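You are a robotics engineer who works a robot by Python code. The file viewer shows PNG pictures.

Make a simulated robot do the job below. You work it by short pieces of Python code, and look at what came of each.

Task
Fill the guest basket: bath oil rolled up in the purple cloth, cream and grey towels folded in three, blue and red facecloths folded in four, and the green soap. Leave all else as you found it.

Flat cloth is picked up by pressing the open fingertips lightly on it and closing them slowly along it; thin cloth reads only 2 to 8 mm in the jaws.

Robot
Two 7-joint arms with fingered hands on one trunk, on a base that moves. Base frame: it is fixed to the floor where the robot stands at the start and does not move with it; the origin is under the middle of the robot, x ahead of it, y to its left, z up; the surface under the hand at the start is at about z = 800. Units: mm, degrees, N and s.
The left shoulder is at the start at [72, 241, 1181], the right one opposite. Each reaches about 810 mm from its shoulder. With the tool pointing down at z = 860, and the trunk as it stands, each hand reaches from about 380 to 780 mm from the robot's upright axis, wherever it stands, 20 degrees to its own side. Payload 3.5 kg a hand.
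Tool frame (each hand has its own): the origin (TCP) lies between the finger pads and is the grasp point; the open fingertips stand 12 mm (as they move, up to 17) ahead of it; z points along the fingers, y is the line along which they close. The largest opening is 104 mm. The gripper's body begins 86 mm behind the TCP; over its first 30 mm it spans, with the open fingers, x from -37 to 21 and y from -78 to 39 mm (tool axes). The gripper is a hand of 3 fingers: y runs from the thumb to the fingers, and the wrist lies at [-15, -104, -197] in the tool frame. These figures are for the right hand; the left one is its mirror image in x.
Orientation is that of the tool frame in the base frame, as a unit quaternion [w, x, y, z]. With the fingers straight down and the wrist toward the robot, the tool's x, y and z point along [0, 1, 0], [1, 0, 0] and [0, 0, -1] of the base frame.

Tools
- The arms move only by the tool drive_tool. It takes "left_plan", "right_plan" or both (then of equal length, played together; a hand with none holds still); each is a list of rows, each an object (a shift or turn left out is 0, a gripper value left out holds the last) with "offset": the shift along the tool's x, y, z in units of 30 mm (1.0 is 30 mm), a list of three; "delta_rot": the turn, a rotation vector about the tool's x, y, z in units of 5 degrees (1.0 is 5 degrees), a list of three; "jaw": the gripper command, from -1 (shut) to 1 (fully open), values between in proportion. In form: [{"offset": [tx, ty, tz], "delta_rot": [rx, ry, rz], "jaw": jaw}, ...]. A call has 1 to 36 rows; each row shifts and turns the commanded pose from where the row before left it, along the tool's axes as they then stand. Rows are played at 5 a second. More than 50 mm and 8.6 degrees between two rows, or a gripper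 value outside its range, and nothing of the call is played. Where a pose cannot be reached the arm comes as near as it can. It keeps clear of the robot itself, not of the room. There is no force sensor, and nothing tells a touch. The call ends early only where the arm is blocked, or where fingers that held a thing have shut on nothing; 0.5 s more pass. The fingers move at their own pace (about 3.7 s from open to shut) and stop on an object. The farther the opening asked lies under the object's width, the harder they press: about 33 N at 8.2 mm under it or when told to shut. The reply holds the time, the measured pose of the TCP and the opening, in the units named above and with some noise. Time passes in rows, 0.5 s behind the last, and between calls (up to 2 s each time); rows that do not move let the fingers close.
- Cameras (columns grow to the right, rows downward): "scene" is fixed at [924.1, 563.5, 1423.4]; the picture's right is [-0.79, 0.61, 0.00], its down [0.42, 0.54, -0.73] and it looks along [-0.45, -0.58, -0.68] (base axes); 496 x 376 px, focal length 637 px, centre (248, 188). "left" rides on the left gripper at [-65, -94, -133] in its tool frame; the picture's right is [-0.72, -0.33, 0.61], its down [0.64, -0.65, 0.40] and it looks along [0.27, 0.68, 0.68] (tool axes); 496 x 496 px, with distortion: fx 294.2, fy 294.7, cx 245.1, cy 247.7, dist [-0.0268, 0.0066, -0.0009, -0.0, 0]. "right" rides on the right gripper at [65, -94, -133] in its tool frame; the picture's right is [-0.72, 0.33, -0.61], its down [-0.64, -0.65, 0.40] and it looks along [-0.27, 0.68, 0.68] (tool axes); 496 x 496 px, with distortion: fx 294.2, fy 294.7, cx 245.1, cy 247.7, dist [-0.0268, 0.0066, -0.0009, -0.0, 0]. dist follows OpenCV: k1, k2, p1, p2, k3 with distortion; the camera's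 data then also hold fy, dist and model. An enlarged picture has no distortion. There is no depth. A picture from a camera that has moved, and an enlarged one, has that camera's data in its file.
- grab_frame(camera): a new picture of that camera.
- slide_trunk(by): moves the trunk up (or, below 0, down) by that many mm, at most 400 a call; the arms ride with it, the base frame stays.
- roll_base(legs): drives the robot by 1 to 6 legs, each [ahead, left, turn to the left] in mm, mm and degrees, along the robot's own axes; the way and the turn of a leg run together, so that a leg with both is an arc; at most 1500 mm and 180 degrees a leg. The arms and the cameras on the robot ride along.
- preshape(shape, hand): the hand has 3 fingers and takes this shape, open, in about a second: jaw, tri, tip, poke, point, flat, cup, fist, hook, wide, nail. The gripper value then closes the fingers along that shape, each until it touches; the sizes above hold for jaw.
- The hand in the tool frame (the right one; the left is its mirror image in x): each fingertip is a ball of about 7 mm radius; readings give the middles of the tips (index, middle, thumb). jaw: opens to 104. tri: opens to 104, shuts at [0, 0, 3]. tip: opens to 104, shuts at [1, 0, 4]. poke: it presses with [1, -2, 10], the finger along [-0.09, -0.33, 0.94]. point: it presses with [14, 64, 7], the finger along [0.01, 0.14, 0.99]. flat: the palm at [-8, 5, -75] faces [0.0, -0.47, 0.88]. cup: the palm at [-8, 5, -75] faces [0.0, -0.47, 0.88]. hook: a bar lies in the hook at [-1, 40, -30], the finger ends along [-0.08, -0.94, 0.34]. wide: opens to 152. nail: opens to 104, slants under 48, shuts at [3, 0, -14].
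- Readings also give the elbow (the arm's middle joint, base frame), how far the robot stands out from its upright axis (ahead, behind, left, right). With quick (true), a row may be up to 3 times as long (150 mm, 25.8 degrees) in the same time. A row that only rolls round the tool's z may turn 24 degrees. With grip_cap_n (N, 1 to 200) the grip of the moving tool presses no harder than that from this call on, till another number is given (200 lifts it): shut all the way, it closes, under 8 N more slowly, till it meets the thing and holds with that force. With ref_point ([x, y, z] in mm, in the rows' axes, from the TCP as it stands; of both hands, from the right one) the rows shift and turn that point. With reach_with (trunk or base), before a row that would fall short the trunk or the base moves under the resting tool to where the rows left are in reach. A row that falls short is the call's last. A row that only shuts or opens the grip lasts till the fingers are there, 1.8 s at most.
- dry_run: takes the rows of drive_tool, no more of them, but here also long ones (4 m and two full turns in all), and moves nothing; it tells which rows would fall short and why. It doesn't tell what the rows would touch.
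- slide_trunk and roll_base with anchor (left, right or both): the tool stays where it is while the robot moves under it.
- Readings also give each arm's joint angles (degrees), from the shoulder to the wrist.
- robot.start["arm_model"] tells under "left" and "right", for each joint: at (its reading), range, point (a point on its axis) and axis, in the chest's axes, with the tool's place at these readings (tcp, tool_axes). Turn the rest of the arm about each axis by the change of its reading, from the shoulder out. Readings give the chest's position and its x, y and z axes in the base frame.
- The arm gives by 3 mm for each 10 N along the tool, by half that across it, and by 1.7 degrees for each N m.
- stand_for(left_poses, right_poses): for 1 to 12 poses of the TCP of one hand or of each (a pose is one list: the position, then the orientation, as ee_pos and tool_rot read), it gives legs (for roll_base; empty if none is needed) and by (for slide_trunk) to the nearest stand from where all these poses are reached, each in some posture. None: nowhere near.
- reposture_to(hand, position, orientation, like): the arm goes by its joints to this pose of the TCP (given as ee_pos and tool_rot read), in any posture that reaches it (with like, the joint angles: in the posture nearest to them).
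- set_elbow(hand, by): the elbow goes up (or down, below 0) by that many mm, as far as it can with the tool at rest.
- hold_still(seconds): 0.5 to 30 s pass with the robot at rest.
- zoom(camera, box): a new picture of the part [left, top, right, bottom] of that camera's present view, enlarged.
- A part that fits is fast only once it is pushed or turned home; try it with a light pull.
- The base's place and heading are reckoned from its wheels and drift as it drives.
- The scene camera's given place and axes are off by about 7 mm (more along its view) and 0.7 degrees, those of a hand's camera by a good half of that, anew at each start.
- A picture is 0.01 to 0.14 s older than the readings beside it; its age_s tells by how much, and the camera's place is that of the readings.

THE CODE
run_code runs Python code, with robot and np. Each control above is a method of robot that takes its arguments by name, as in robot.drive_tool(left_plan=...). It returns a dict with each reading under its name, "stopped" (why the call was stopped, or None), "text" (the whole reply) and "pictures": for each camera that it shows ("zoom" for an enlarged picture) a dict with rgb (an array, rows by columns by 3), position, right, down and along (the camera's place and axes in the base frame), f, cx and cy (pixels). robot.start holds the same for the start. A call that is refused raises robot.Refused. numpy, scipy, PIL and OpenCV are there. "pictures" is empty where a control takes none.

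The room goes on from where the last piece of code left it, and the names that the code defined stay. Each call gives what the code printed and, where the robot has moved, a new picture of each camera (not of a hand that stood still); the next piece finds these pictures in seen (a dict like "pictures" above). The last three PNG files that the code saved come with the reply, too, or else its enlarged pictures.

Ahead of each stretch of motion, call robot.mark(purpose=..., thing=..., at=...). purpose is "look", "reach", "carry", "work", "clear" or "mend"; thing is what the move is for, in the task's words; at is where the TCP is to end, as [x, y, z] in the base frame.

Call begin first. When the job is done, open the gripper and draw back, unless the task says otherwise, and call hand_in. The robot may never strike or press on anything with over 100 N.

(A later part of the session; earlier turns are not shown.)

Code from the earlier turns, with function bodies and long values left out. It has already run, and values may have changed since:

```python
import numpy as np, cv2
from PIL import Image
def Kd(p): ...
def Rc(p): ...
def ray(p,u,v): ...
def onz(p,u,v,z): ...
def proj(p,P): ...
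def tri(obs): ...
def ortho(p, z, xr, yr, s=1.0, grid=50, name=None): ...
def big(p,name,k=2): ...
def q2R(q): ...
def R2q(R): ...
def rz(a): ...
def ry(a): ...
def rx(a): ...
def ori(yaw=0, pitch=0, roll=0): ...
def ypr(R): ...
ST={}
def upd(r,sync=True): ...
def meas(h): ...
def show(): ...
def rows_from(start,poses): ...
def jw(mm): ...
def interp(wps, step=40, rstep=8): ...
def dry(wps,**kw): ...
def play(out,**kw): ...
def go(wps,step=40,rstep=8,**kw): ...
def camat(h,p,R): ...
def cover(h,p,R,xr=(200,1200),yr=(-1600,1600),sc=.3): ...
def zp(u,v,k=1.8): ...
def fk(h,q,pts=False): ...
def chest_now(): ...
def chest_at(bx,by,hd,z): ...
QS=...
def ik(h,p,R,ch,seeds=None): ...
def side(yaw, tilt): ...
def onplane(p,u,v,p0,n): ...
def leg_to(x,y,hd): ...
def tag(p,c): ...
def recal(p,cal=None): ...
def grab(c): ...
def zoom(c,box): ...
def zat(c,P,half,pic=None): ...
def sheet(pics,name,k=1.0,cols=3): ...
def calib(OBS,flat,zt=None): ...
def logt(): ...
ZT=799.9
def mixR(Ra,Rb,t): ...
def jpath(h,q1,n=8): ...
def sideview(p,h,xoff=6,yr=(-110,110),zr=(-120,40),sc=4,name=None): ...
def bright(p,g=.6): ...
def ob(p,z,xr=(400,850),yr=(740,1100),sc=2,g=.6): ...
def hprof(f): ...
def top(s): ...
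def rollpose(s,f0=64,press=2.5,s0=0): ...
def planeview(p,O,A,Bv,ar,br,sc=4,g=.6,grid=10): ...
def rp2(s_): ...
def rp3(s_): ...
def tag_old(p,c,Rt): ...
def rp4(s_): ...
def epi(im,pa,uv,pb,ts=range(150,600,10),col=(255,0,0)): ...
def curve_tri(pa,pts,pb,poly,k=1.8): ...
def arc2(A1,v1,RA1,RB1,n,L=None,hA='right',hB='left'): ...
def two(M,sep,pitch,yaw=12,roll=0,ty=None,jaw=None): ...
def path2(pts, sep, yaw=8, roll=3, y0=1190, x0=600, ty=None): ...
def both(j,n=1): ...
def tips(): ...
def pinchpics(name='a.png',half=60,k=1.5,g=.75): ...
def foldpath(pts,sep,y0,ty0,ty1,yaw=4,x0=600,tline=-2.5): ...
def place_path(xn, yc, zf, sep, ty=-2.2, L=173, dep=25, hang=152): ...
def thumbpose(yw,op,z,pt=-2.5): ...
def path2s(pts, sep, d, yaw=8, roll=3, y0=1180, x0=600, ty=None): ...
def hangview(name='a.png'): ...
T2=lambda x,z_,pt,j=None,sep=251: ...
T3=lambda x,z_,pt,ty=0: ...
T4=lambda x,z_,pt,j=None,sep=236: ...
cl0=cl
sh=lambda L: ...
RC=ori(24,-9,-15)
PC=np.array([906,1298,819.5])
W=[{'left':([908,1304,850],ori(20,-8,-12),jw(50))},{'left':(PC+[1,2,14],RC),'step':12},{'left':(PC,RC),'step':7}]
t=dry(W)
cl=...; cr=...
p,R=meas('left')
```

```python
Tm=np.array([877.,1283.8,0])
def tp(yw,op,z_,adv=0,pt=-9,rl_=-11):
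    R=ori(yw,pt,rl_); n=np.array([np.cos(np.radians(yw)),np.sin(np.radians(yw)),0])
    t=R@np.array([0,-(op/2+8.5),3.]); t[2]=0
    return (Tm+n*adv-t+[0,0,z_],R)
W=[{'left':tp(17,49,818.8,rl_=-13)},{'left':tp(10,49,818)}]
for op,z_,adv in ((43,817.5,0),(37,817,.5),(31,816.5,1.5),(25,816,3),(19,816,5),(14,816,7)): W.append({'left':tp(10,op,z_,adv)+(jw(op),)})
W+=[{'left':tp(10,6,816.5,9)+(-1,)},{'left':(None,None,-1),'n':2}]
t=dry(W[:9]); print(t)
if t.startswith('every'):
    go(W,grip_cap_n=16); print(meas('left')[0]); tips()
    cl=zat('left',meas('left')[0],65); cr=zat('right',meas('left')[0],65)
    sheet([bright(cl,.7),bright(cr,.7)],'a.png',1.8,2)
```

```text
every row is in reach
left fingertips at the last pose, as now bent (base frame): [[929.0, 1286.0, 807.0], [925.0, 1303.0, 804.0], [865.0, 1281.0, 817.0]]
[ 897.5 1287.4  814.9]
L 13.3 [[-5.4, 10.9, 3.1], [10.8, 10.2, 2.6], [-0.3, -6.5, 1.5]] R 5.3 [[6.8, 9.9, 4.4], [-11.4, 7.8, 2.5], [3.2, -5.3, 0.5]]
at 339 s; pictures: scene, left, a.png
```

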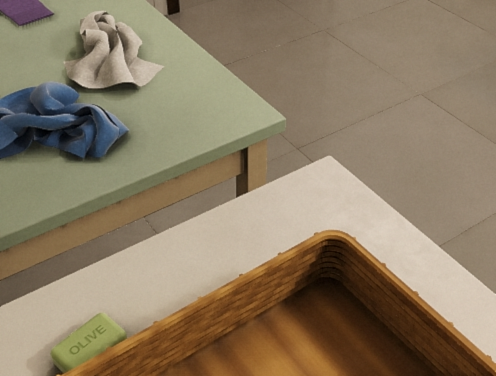

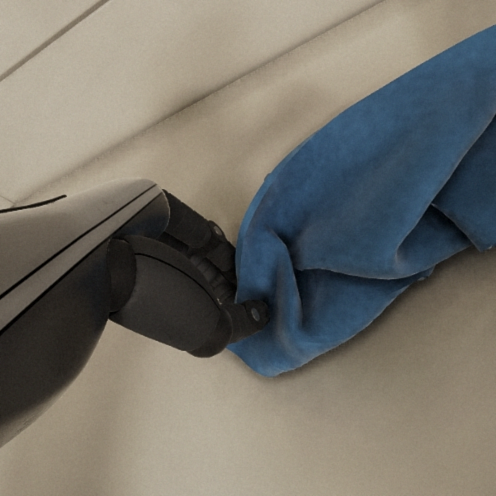

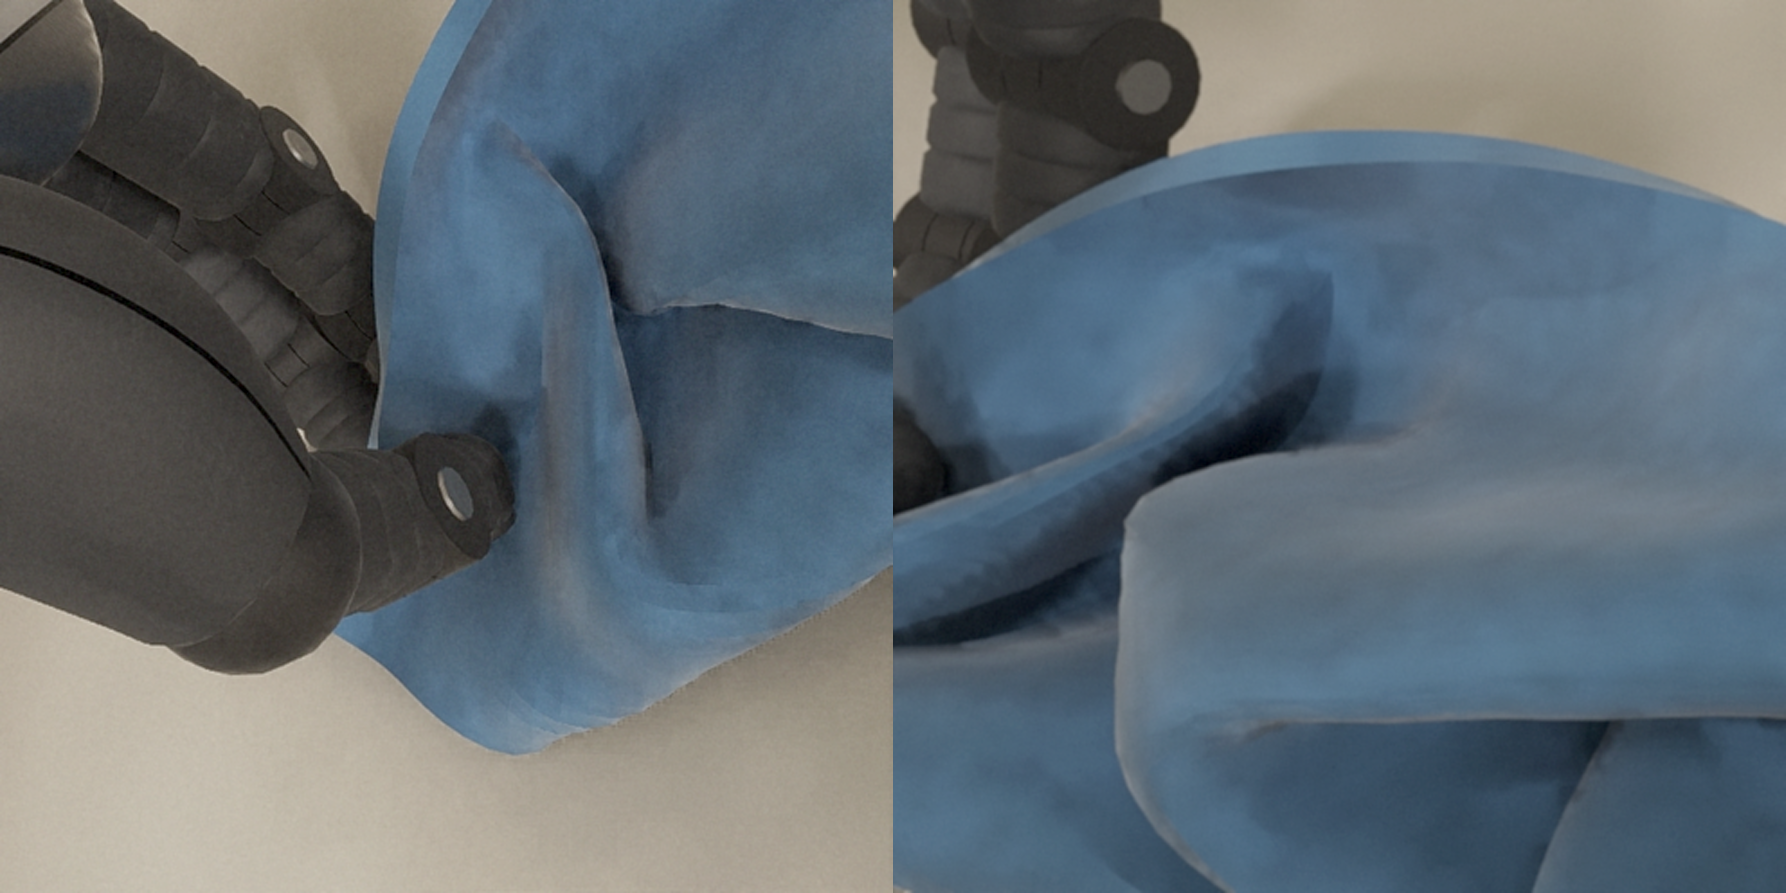

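```python
QL=QS['l']+[[60,60,-90,90,0,-40,-30],[50,70,-80,80,60,-80,-60],[70,60,-100,90,-30,-70,0]]
for z in (1228,1178):
  for (bx,by,hd) in ((120,1607,-5),(130,1660,-10),(130,1680,-20),(150,1700,-30)):
    ch=chest_at(bx,by,hd,z); print('==',z,bx,by,hd)
    sd=None
    for p,R in (((530,1660,835),ori(-12,45,-8)),((585,1720,860),ori(-95,45)),((585,1678,805),ori(-95,45)),((590,1650,890),ori(-95,30)),((595,1570,925),ori(-95,10)),((600,1475,845),ori(-95,-12))):
        e,q,el=ik('left',p,R,ch,([sd] if sd is not None else [])+QL); sd=q; print(p,e,q,el)
    for p,R in (((510,1470,835),ori(3,45,8)),((500,1470,1070),ori(3,3,8)),((650,1460,920),ori(3,5,8))):
        e,q,el=ik('right',p,R,ch); print('  R',p,e,q)
```

```text
== 1228 120 1607 -5
(530, 1660, 835) 0.0 [ -7.  27. -44. 113. -74. -35.  93.] [ 165. 1963.  950.]
(585, 1720, 860) 0.0 [ 41.  39. -51.  63. -38.  73.  72.] [ 369. 1999. 1032.]
(585, 1678, 805) 0.0 [ 43.  28. -57.  48. -37.  73.  64.] [ 386. 1948. 1015.]
(590, 1650, 890) 0.0 [ 45.  36. -50.  81. -65.  60. 101.] [ 386. 1985. 1037.]
(595, 1570, 925) 0.0 [ 65.  26. -66.  86. -88.  59. 135.] [ 452. 1927. 1087.]
(600, 1475, 845) 0.0 [  72.   -5.  -81.   51. -100.   63.  141.] [ 463. 1762. 1107.]
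  R (510, 1470, 835) 0.0 [-12.  25. -36. 114. -76. -27.  93.]
  R (500, 1470, 1070) 0.9 [ 99.  47. -84. 142.  57. -85.  91.]
  R (650, 1460, 920) 0.0 [ 49.  30. -52. 105.  27. -73.  50.]
== 1228 130 1660 -10
(530, 1660, 835) 0.0 [-11.  18. -42. 112. -80. -37.  90.] [ 175. 1973.  940.]
(585, 1720, 860) 0.0 [ 35.  43. -50.  75. -37.  62.  74.] [ 388. 2051. 1028.]
(585, 1678, 805) 0.0 [ 37.  32. -54.  61. -38.  62.  66.] [ 399. 2001. 1004.]
(590, 1650, 890) 0.0 [ 42.  38. -51.  89. -68.  51. 108.] [ 416. 2025. 1034.]
(595, 1570, 925) 0.0 [ 62.  25. -64.  89. -96.  58. 145.] [ 483. 1947. 1076.]
(600, 1475, 845) 0.0 [  73.   -8.  -82.   48. -101.   61.  146.] [ 483. 1773. 1111.]
  R (510, 1470, 835) 0.0 [-15.  25. -27. 114. -72. -14.  90.]
  R (500, 1470, 1070) 0.0 [ 94.  53. -80. 141.  59. -79.  79.]
  R (650, 1460, 920) 0.0 [ 49.  30. -49. 103.  31. -70.  41.]
== 1228 130 1680 -20
(530, 1660, 835) 0.0 [  7.  34. -68. 114. -72. -71. 101.] [ 326. 2018.  960.]
(585, 1720, 860) 0.0 [ 33.  58. -61.  85. -15.  51.  59.] [ 436. 2084. 1072.]
(585, 1678, 805) 0.0 [ 34.  47. -63.  73. -17.  51.  55.] [ 443. 2036. 1032.]
(590, 1650, 890) 0.0 [ 45.  55. -63.  99. -53.  35. 103.] [ 467. 2059. 1081.]
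(595, 1570, 925) 0.0 [ 61.  38. -66.  99. -98.  52. 154.] [ 523. 1967. 1089.]
(600, 1475, 845) 0.0 [  70.    5.  -78.   62. -108.   62.  157.] [ 522. 1794. 1096.]
  R (510, 1470, 835) 0.0 [ -4.  24. -33. 109. -49.  -8.  69.]
  R (500, 1470, 1070) 0.0 [ 86.  43. -72. 132.  59. -79.  67.]
  R (650, 1460, 920) 0.0 [ 58.  21. -59.  91.  37. -63.  37.]
== 1228 150 1700 -30
(530, 1660, 835) 0.0 [ -3.  33. -63. 116. -78. -78. 101.] [ 364. 2017.  959.]
(585, 1720, 860) 0.0 [ 10.  69. -47.  97.  -3.  44.  46.] [ 480. 2103. 1098.]
(585, 1678, 805) 0.0 [ 17.  56. -52.  86.  -9.  44.  46.] [ 482. 2060. 1045.]
(590, 1650, 890) 0.0 [ 32.  67. -57. 111. -48.  22.  99.] [ 517. 2077. 1109.]
(595, 1570, 925) 0.0 [  46.   46.  -50.  112. -109.   55.  164.] [ 556. 1975. 1063.]
(600, 1475, 845) 0.0 [  57.   14.  -59.   78. -125.   73.  164.] [ 551. 1805. 1046.]
  R (510, 1470, 835) 0.0 [  4.  25. -41. 105. -31.  -5.  54.]
  R (500, 1470, 1070) 0.0 [ 89.  36. -75. 126.  62. -74.  60.]
  R (650, 1460, 920) 0.0 [ 65.  14. -67.  83.  43. -58.  33.]
== 1178 120 1607 -5
(530, 1660, 835) 0.0 [ -4.  32. -47. 126. -64. -43.  82.] [ 187. 1984.  909.]
(585, 1720, 860) 0.0 [ 48.  50. -60.  79. -29.  64.  76.] [ 378. 2040. 1018.]
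(585, 1678, 805) 0.0 [ 47.  40. -64.  70. -30.  62.  69.] [ 391. 2001.  989.]
(590, 1650, 890) 0.0 [ 57.  45. -61.  93. -57.  52. 107.] [ 411. 2020. 1031.]
(595, 1570, 925) 0.0 [ 76.  30. -73.  94. -83.  56. 144.] [ 481. 1946. 1079.]
(600, 1475, 845) 0.0 [ 80.  -0. -83.  64. -99.  66. 151.] [ 496. 1784. 1079.]
  R (510, 1470, 835) 0.0 [ -5.  35. -46. 127. -64. -41.  85.]
  R (500, 1470, 1070) 3.2 [103.  45. -72. 142.  69. -92.  89.]
  R (650, 1460, 920) 0.0 [ 60.  34. -56. 112.  33. -79.  56.]
== 1178 130 1660 -10
(530, 1660, 835) 0.0 [  3.  30. -59. 124. -68. -57.  85.] [ 253. 2013.  901.]
(585, 1720, 860) 0.0 [ 42.  53. -57.  89. -30.  53.  76.] [ 403. 2086. 1015.]
(585, 1678, 805) 0.0 [ 41.  43. -60.  79. -32.  52.  71.] [ 414. 2044.  982.]
(590, 1650, 890) 0.0 [ 52.  46. -58. 100. -65.  45. 116.] [ 443. 2052. 1021.]
(595, 1570, 925) 0.0 [ 74.  29. -70.  98. -92.  56. 153.] [ 516. 1962. 1067.]
(600, 1475, 845) 0.0 [  79.   -3.  -82.   62. -102.   65.  156.] [ 516. 1794. 1078.]
  R (510, 1470, 835) 0.0 [ -8.  39. -38. 127. -60. -30.  85.]
  R (500, 1470, 1070) 0.9 [107.  53. -77. 142.  71. -82.  80.]
  R (650, 1460, 920) 0.0 [ 58.  34. -53. 110.  37. -76.  48.]
== 1178 130 1680 -20
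(530, 1660, 835) 0.0 [  6.  35. -66. 126. -70. -73.  90.] [ 330. 2025.  913.]
(585, 1720, 860) 0.0 [ 30.  66. -53.  98. -18.  46.  66.] [ 437. 2107. 1046.]
(585, 1678, 805) 0.0 [ 32.  54. -57.  89. -21.  45.  63.] [ 447. 2067. 1002.]
(590, 1650, 890) 0.0 [ 46.  59. -56. 110. -61.  35. 116.] [ 476. 2073. 1046.]
(595, 1570, 925) 0.0 [ 64.  39. -59. 107. -99.  59. 161.] [ 540. 1967. 1045.]
(600, 1475, 845) 0.0 [  74.    9.  -74.   74. -111.   70.  164.] [ 548. 1805. 1054.]
  R (510, 1470, 835) 0.0 [  1.  33. -40. 122. -42. -21.  68.]
  R (500, 1470, 1070) 0.0 [106.  44. -79. 133.  71. -76.  72.]
  R (650, 1460, 920) 0.0 [ 66.  24. -61.  99.  41. -70.  42.]
== 1178 150 1700 -30
(530, 1660, 835) 0.0 [  2.  36. -69. 128. -76. -85.  93.] [ 393. 2018.  916.]
(585, 1720, 860) 0.0 [  7.  79. -42. 109.   5.  40.  43.] [ 496. 2115. 1097.]
(585, 1678, 805) 0.0 [ 12.  64. -44. 100. -10.  38.  51.] [ 489. 2084. 1024.]
(590, 1650, 890) 0.0 [ 32.  74. -51. 121. -56.  22. 113.] [ 526. 2088. 1086.]
(595, 1570, 925) 0.0 [  50.   47.  -44.  120. -108.   63.  170.] [ 575. 1969. 1021.]
(600, 1475, 845) 0.0 [  58.   15.  -53.   88. -127.   83.  169.] [ 567. 1802.  995.]
  R (510, 1470, 835) 0.0 [  8.  31. -45. 118. -25. -16.  52.]
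  R (500, 1470, 1070) 0.0 [ 95.  34. -68. 128.  69. -81.  62.]
  R (650, 1460, 920) 0.0 [ 72.  16. -67.  91.  46. -65.  38.]
at 339 s; pictures: none, as the robot has not moved
```

```python
robot.mark(purpose='carry',thing='blue facecloth',at=[760,1140,1110])
W=[{'left':([895,1289,832],ori(8,-7,-11)),'right':([915,1114,875],ori(8,0,24)),'step':9},
   {'left':([868,1306,900],ori(-2,0,-10)),'right':([875,1122,912],ori(9,3,16))},
   two([765,1236,990],190,6,8,10,1.6)]
t=dry(W); print(t[:200])
if t.startswith('every'):
    go(W,step=28); upd(robot.slide_trunk(by=122)); show(); tips()
    def hangview(name='a.png',lo=-320,hw=170,sc=2.4):
        pL,pR=meas('left')[0],meas('right')[0]; w=(pL-pR)*[1,1,0]; w/=np.linalg.norm(w); M=(pL+pR)/2
        pl=grab('left'); pr=grab('right')
        a=planeview(pl,M,-w,[0,0,1],(-hw,hw),(lo,50),sc=sc,grid=50); b=planeview(pr,M,-w,[0,0,1],(-hw,hw),(lo,50),sc=sc,grid=50)
        Image.fromarray(np.hstack([a,b])).save(name); return pl,pr
    pl,pr=hangview(); pinchpics('b.png',half=55,g=.7)
```

```text
every row is in reach
left fingertips at the last pose, as now bent (base frame): [[773.0, 1323.0, 988.0], [775.0, 1339.0, 985.0], [756.0, 1330.0, 987.0]]
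right fingertips at the last pose, as now ben
left [ 763.8 1331.  1109.3] ypr [ -6.5   5.8 -10.3] open 5.3 jaw q [74.1, 25.2, -46.5, 99.6, 45.1, -88.9, 47.3] elb [503.0, 1581.0, 1138.0]
right [ 769.3 1139.2 1108.6] ypr [9.8 6.  9.8] open 5.3 jaw q [69.5, 21.8, -39.1, 100.1, 40.4, -93.1, 42.2] elb [520.0, 896.0, 1116.0]
base [186.6, 1225.7, 1.6] trunk [-322.0, 432.0] chest [225.8, 1223.2, 1228.3] t 343.7 stopped None
L 5.3 [[-5.5, 10.4, 4.0], [11.3, 7.0, 3.4], [-0.6, -7.2, 2.2]] R 5.3 [[6.8, 9.9, 4.4], [-11.4, 7.8, 2.5], [2.2, -5.6, 1.2]]
at 346 s; pictures: scene, right, left, a.png, b.png
```

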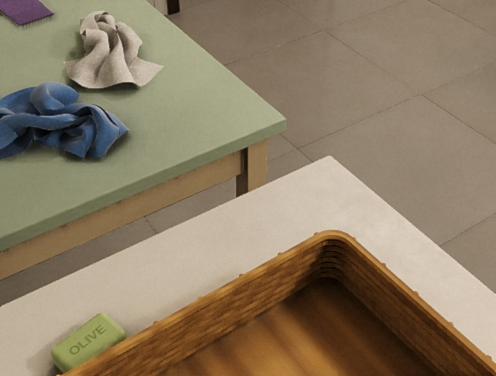

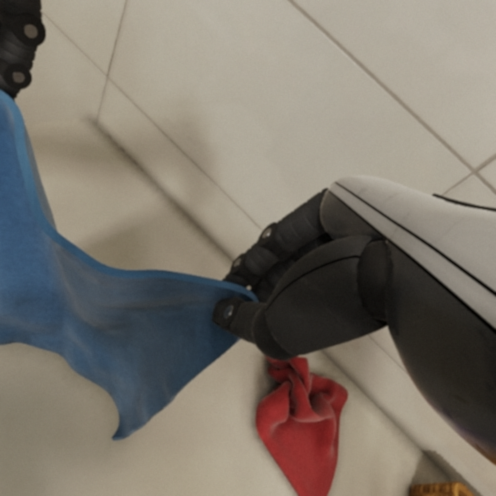

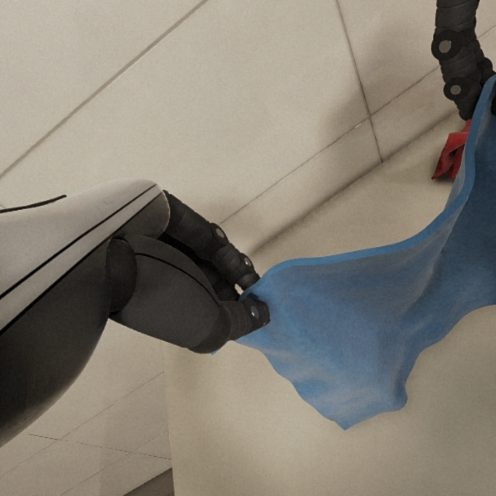

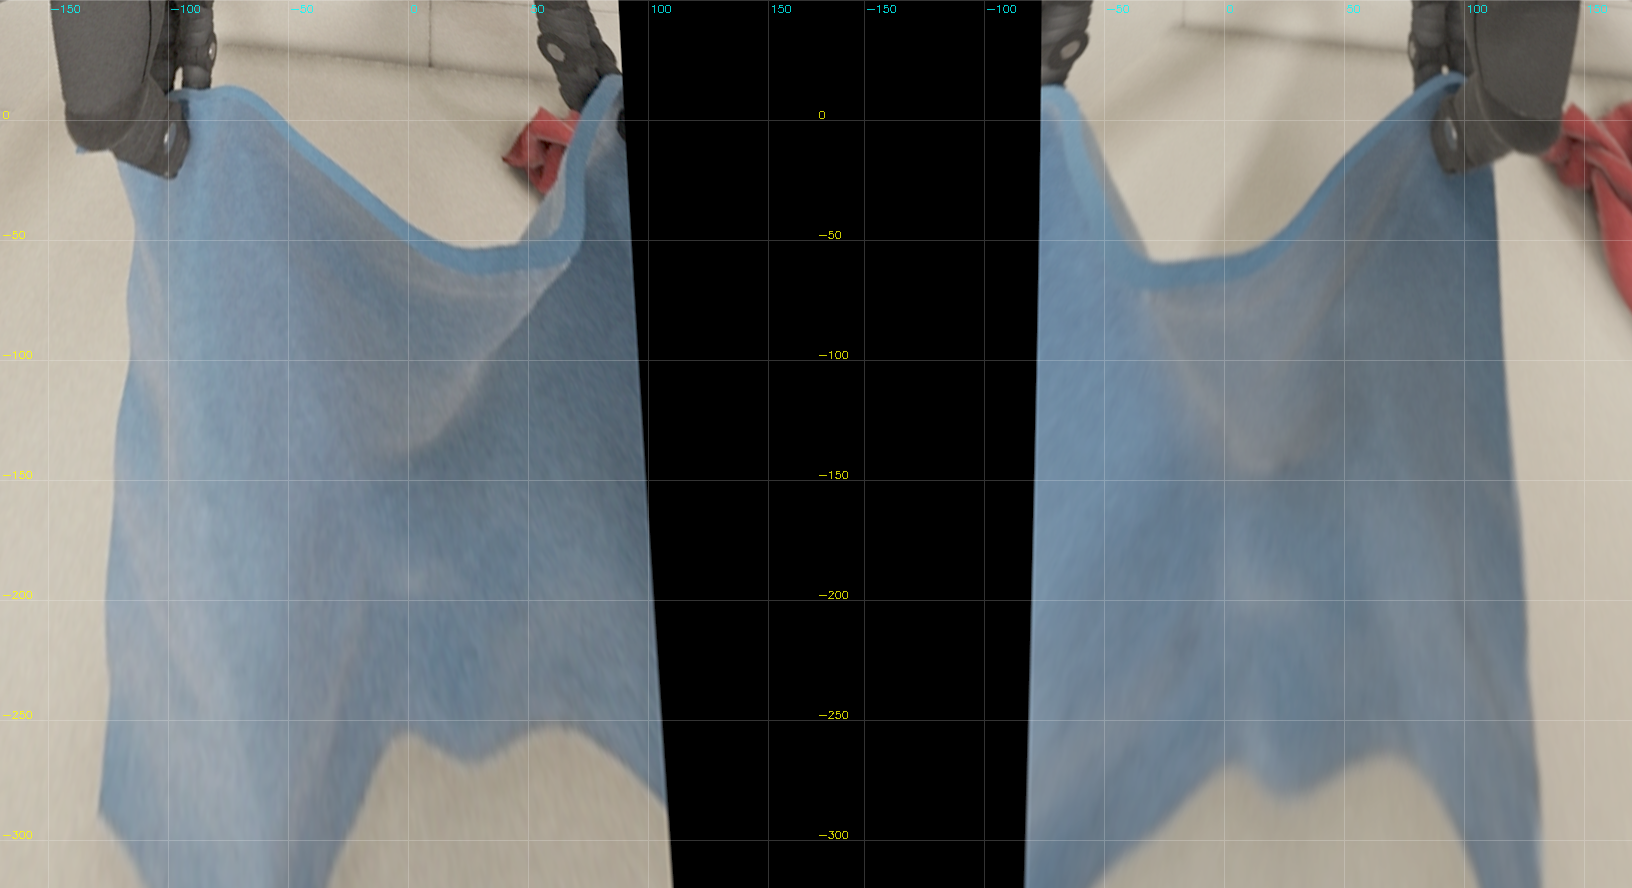

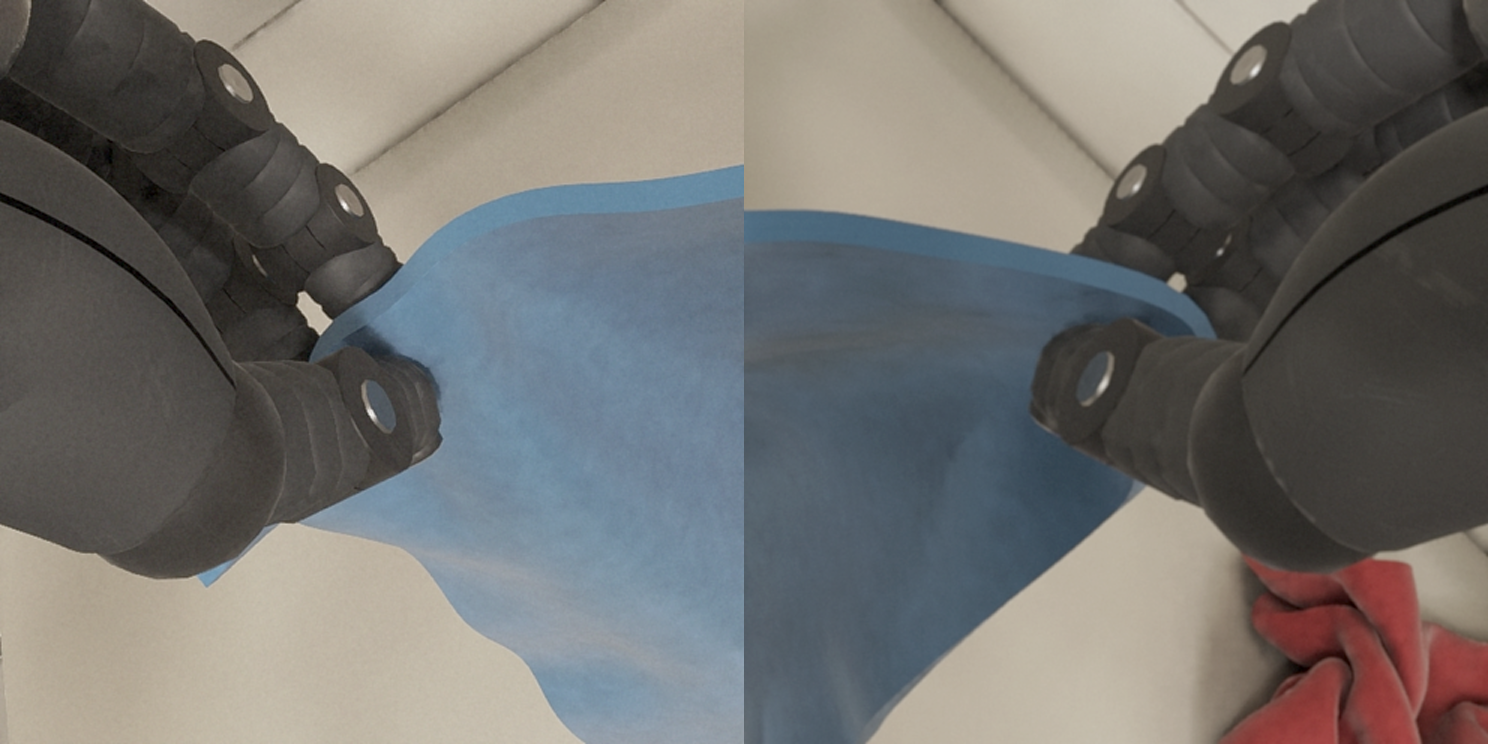

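```python
robot.mark(purpose='carry',thing='blue facecloth',at=[690,1465,1110])
upd(robot.roll_base(legs=[leg_to(122,1605,-5)])); show(); tips()
pl=grab('left'); pr=grab('right')
Image.fromarray(np.hstack([ob(pl,ZT,(450,1150),(1350,1850),1.5),ob(pr,ZT,(450,1150),(1350,1850),1.5)])).save('b.png')
```

```text
left [ 706.  1642.3 1110.2] ypr [-13.2   5.9 -10.1] open 5.3 jaw q [74.2, 25.2, -46.6, 99.6, 45.2, -89.0, 47.4] elb [477.0, 1921.0, 1138.0]
right [ 689.5 1452.1 1110.1] ypr [3.1 6.1 9.8] open 5.3 jaw q [69.6, 21.8, -39.1, 100.2, 40.4, -93.1, 42.3] elb [415.0, 1238.0, 1117.0]
base [119.4, 1602.8, -5.0] trunk [-322.0, 432.0] chest [159.5, 1597.5, 1228.3] t 348.6 stopped None
L 5.3 [[-5.5, 10.4, 4.0], [11.3, 7.0, 3.4], [-0.6, -7.2, 2.2]] R 5.3 [[6.8, 9.9, 4.4], [-11.4, 7.8, 2.5], [2.2, -5.6, 1.2]]
at 349 s; pictures: scene, right, left, b.png
```

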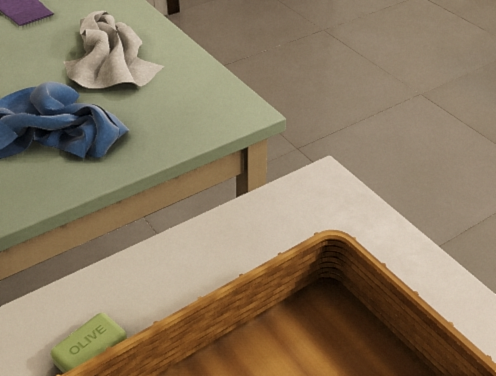

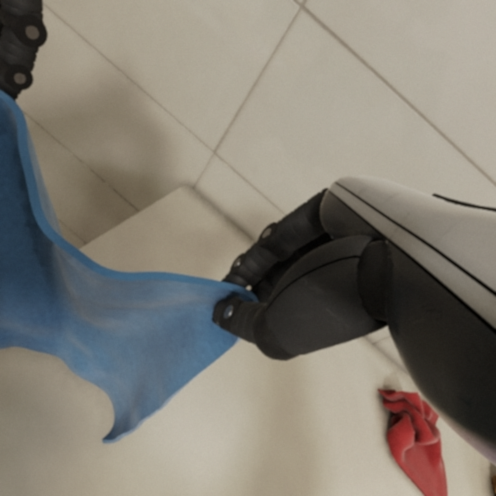

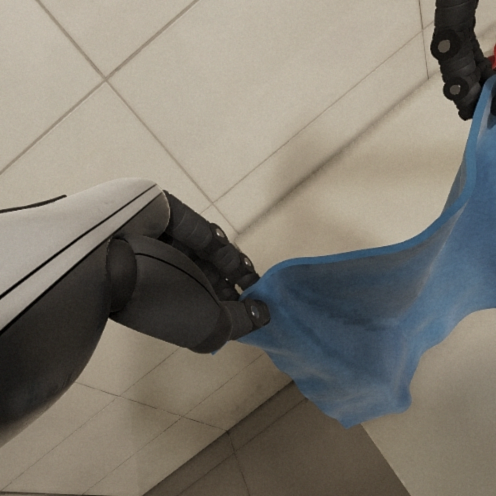

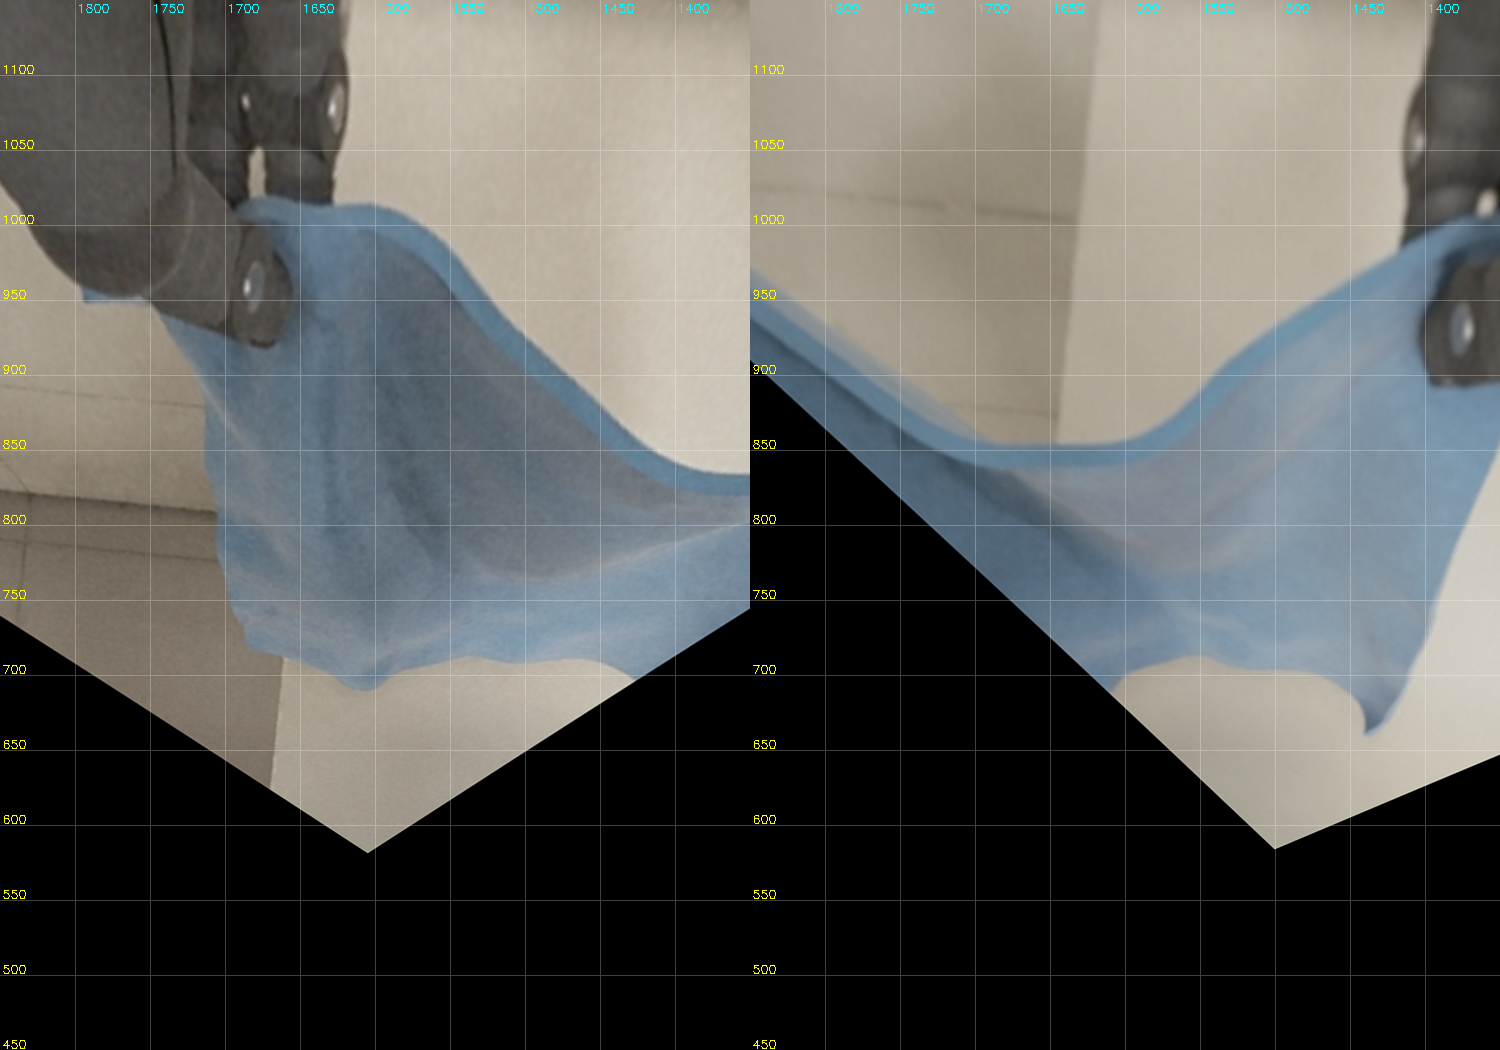

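```python
TY=-5.8
yE=lambda x:1670-0.101*(x-625)
robot.mark(purpose='work',thing='blue facecloth',at=[515,1464,1092])
W=path2([(670,1108,5),(550,1096,4),(525,1092,4)],206,8,8,1558,600)
W[0]['step']=12;W[2]['step']=10
t=dry(W); print(t[:200])
if t.startswith('every'):
    go(W,step=24); tips()
    pl,pr=hangview()
    Image.fromarray(np.hstack([ob(pl,ZT,(380,680),(1380,1780),2),ob(pr,ZT,(380,680),(1380,1780),2)])).save('b.png')
```

```text
every row is in reach
left fingertips at the last pose, as now bent (base frame): [[544.0, 1659.0, 1089.0], [545.0, 1676.0, 1088.0], [529.0, 1668.0, 1090.0]]
right fingertips at the last pose, as now 
L 4.9 [[-6.5, 8.8, 3.9], [11.3, 7.0, 3.4], [-0.6, -7.2, 2.2]] R 5.3 [[6.8, 9.9, 4.4], [-11.4, 7.8, 2.5], [2.2, -5.6, 1.2]]
at 353 s; pictures: scene, right, left, a.png, b.png
```

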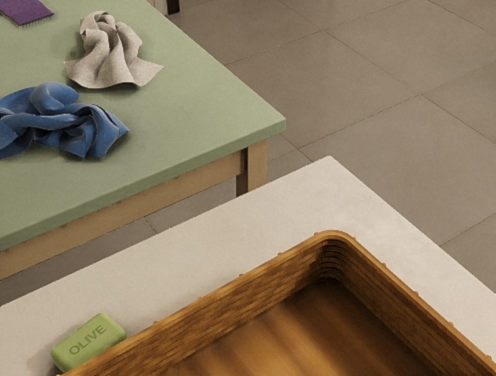

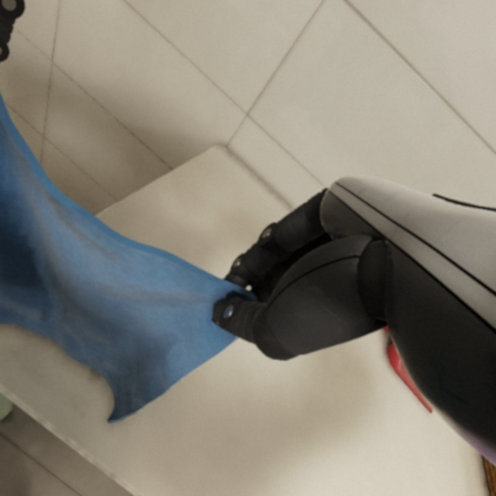

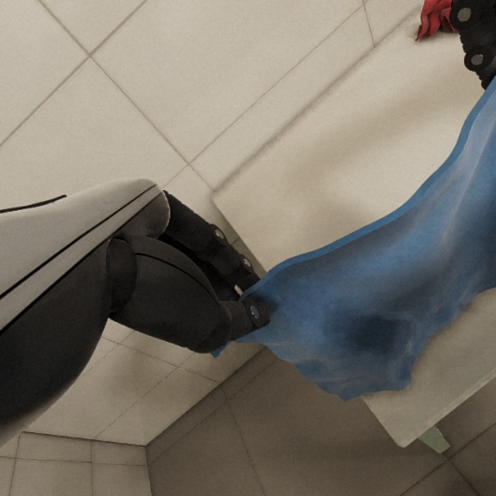

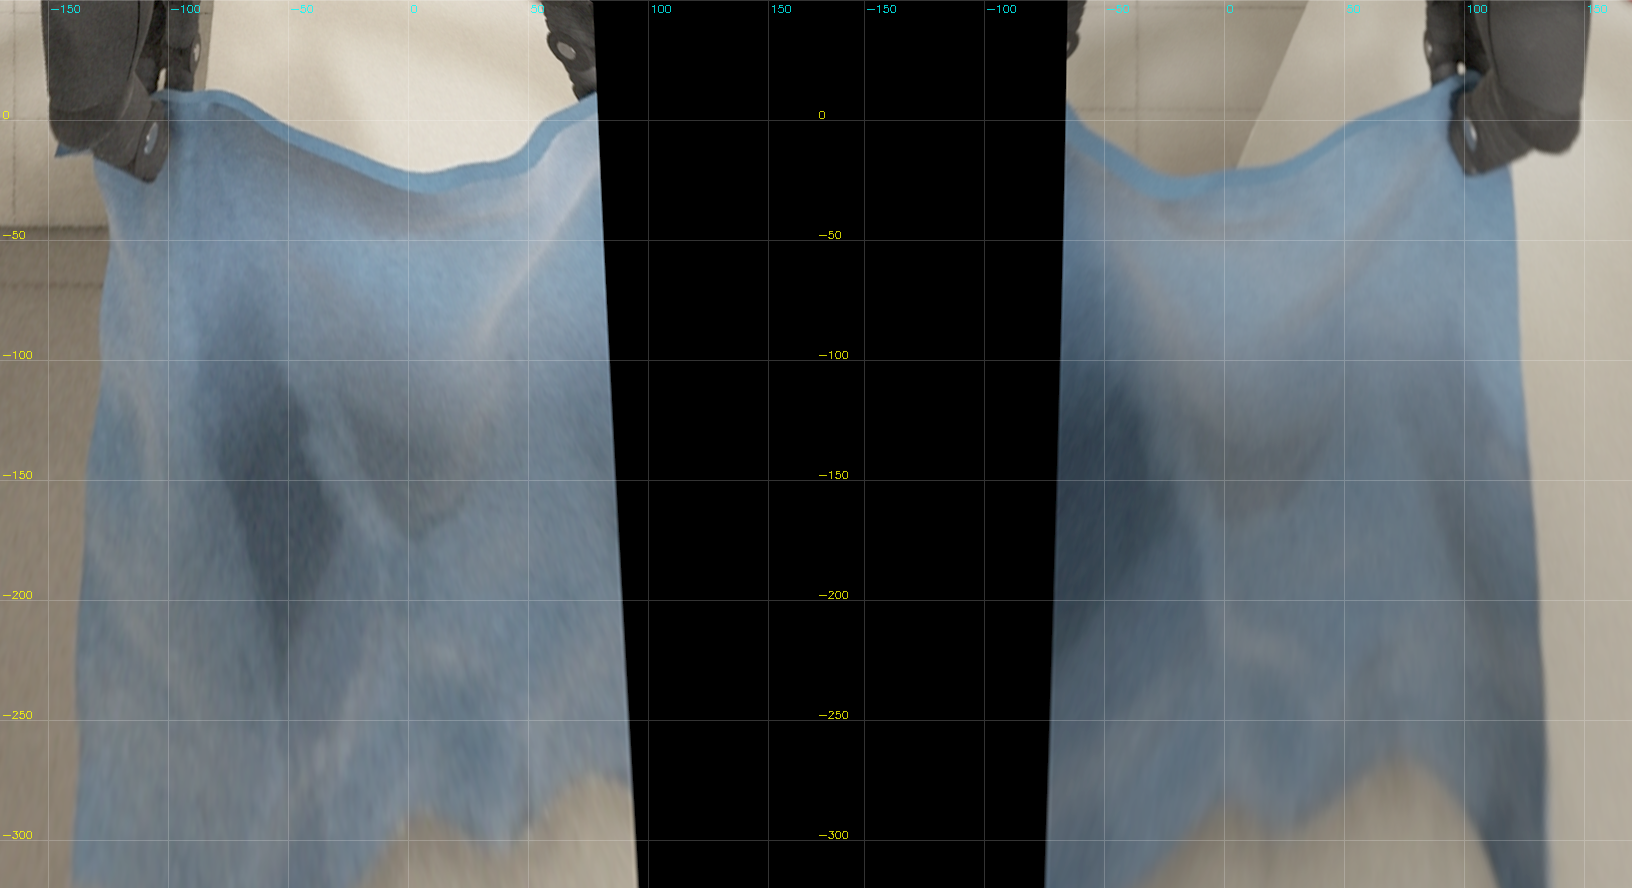

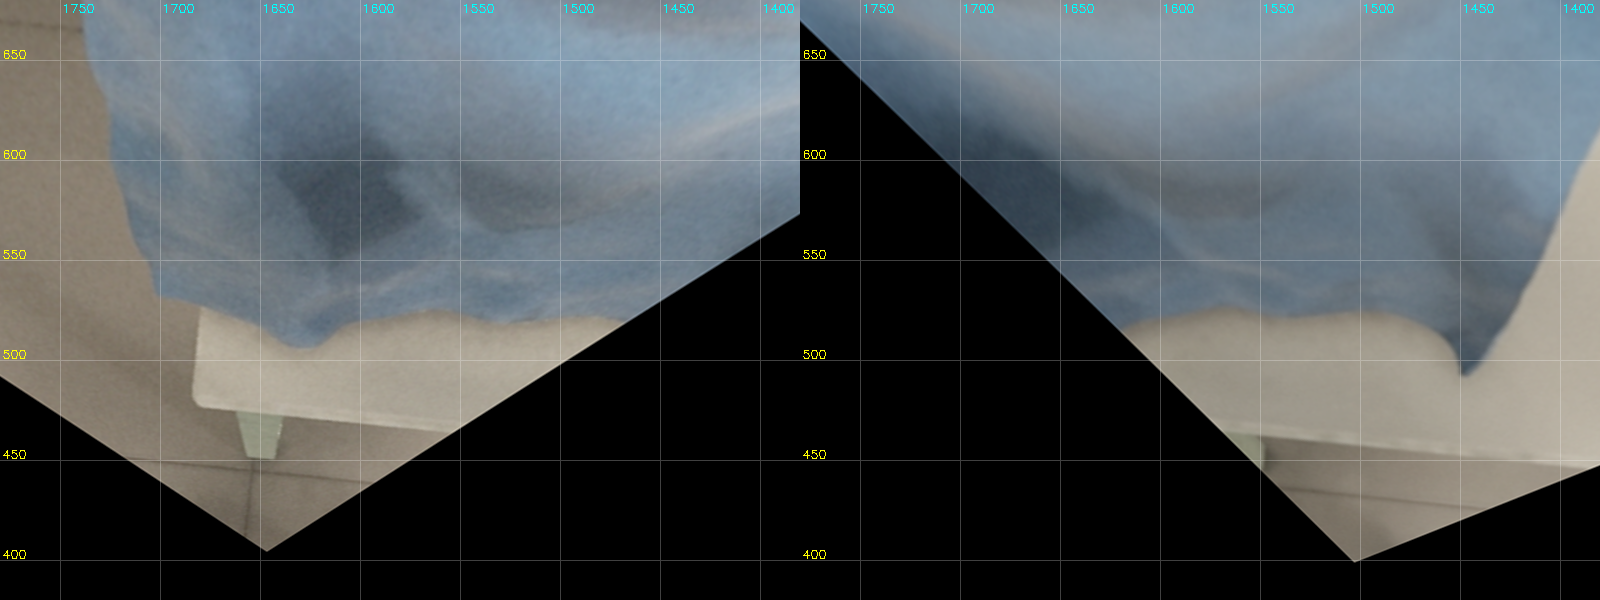

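```python
robot.mark(purpose='work',thing='blue facecloth',at=[625,1450,985])
W=path2([(545,1080,4),(575,1055,5),(635,990,6)],211,8,8,1558,600)
W[0]['step']=12
go(W,step=18); tips()
pl=grab('left'); pr=grab('right')
Image.fromarray(np.hstack([ob(pl,804,(480,780),(1380,1780),2.2),ob(pr,804,(480,780),(1380,1780),2.2)])).save('b.png')
```

```text
L 4.9 [[-5.6, 10.7, 4.3], [11.3, 7.0, 3.4], [-0.6, -7.2, 2.2]] R 5.3 [[6.8, 9.9, 4.4], [-11.4, 7.8, 2.5], [2.2, -5.6, 1.2]]
at 356 s; pictures: scene, right, left, b.png
```

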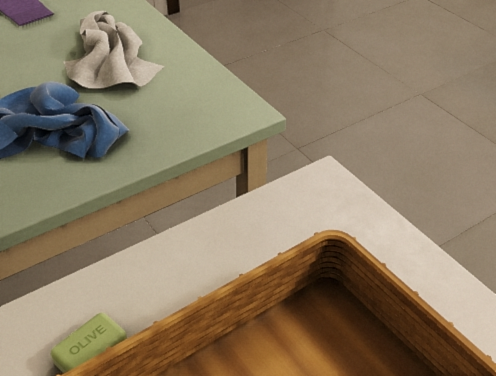

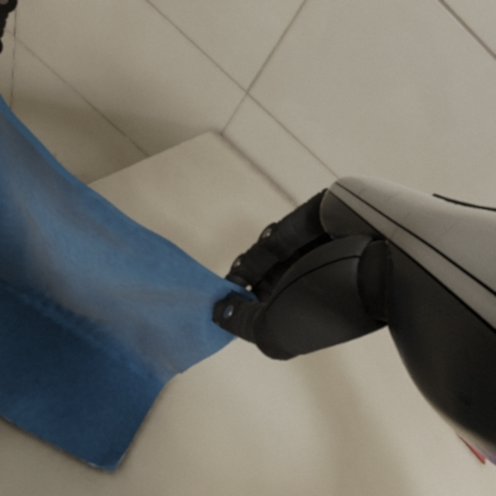

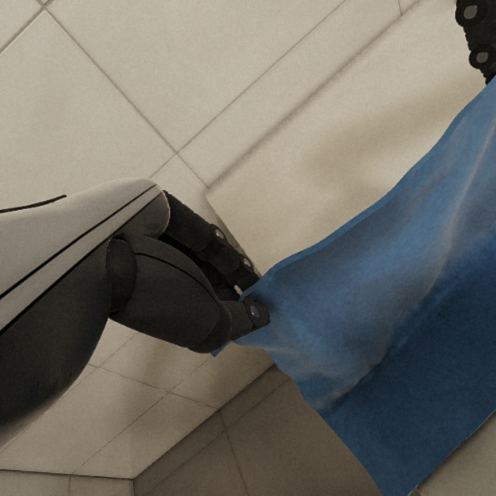

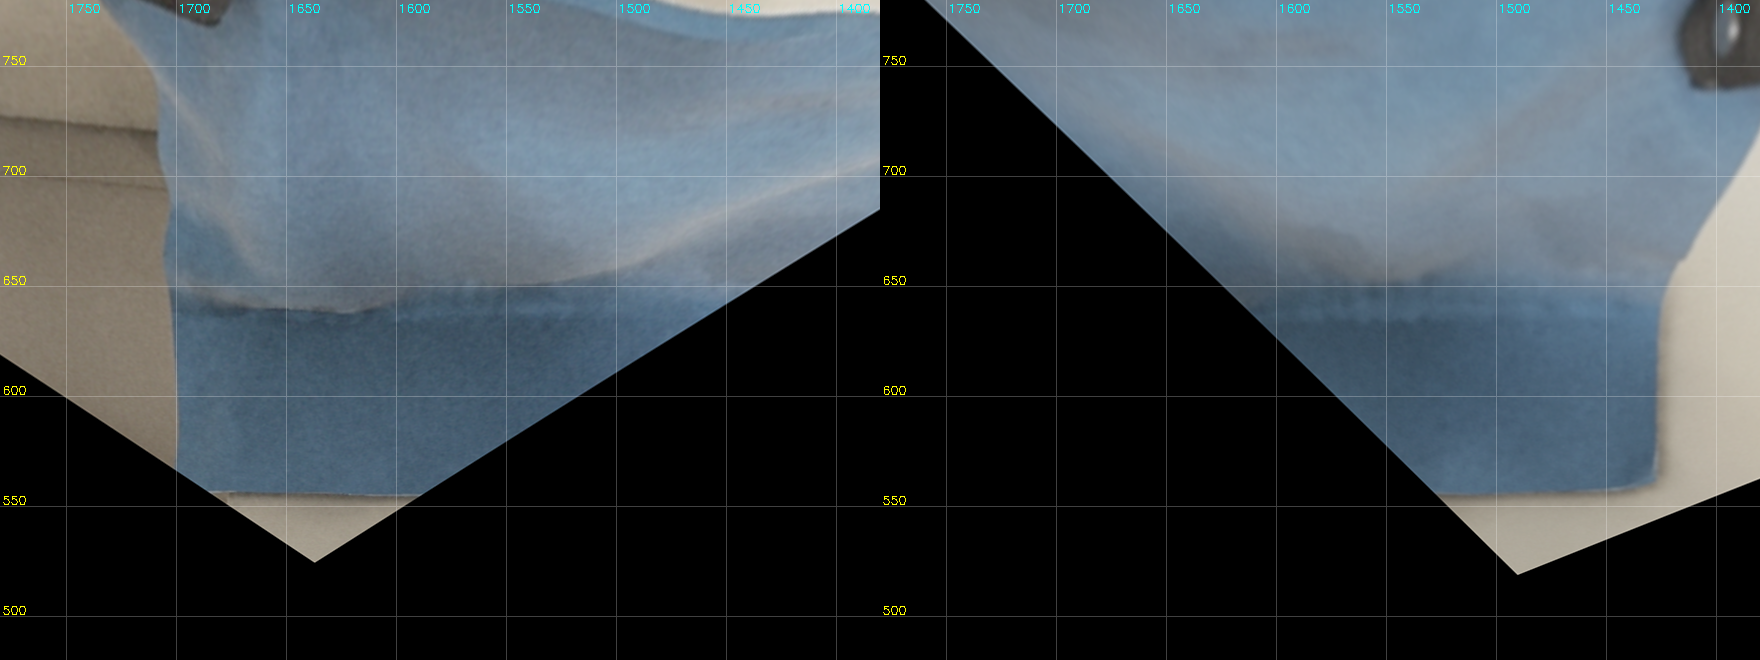

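```python
robot.mark(purpose='work',thing='blue facecloth',at=[586,1447,834])
W=[two([668,1553,962],211,9,8,7,-3),two([697,1552,938],211,12,7,6,-0.5)]
W2=[two([x,1552,z_],211,pt,6,4,0) for x,z_,pt in ((684,934,16),(652,920,23),(625,899,30),(604,874,37),(592,852,42),(586,834,45))]
W[-1]['step']=14; W2[0]['step']=14
for w in W2[1:]: w['step']=18
t=dry(W+W2); print(t[:200])
if t.startswith('every'):
    go(W+W2,step=22); tips(); show()
    pl=grab('left'); pr=grab('right')
    Image.fromarray(np.hstack([ob(pl,805,(480,780),(1380,1780),2.2),ob(pr,805,(480,780),(1380,1780),2.2)])).save('b.png')
```

```text
every row is in reach
left fingertips at the last pose, as now bent (base frame): [[594.0, 1651.0, 839.0], [594.0, 1668.0, 836.0], [582.0, 1657.0, 828.0]]
right fingertips at the last pose, as now ben
L 5.3 [[-5.6, 10.7, 4.3], [11.3, 7.0, 3.4], [-0.8, -5.8, 2.3]] R 3.8 [[6.7, 12.0, 3.8], [-10.8, 7.5, 3.6], [2.9, -4.4, 1.5]]
left [ 584.8 1657.9  834.4] ypr [-6.4 44.8 -3.8] open 5.3 jaw q [30.6, 34.1, -83.2, 106.9, -56.8, -71.1, 103.4] elb [325.0, 1971.0, 985.0]
right [ 585.8 1447.5  834.2] ypr [ 6.2 44.8  4. ] open 3.8 jaw q [20.2, 38.4, -64.4, 106.0, -61.4, -45.5, 102.1] elb [216.0, 1184.0, 984.0]
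base [119.4, 1603.2, -5.0] trunk [-322.0, 432.0] chest [159.6, 1597.5, 1228.2] t 360.9 stopped None
at 361 s; pictures: scene, right, left, b.png
```

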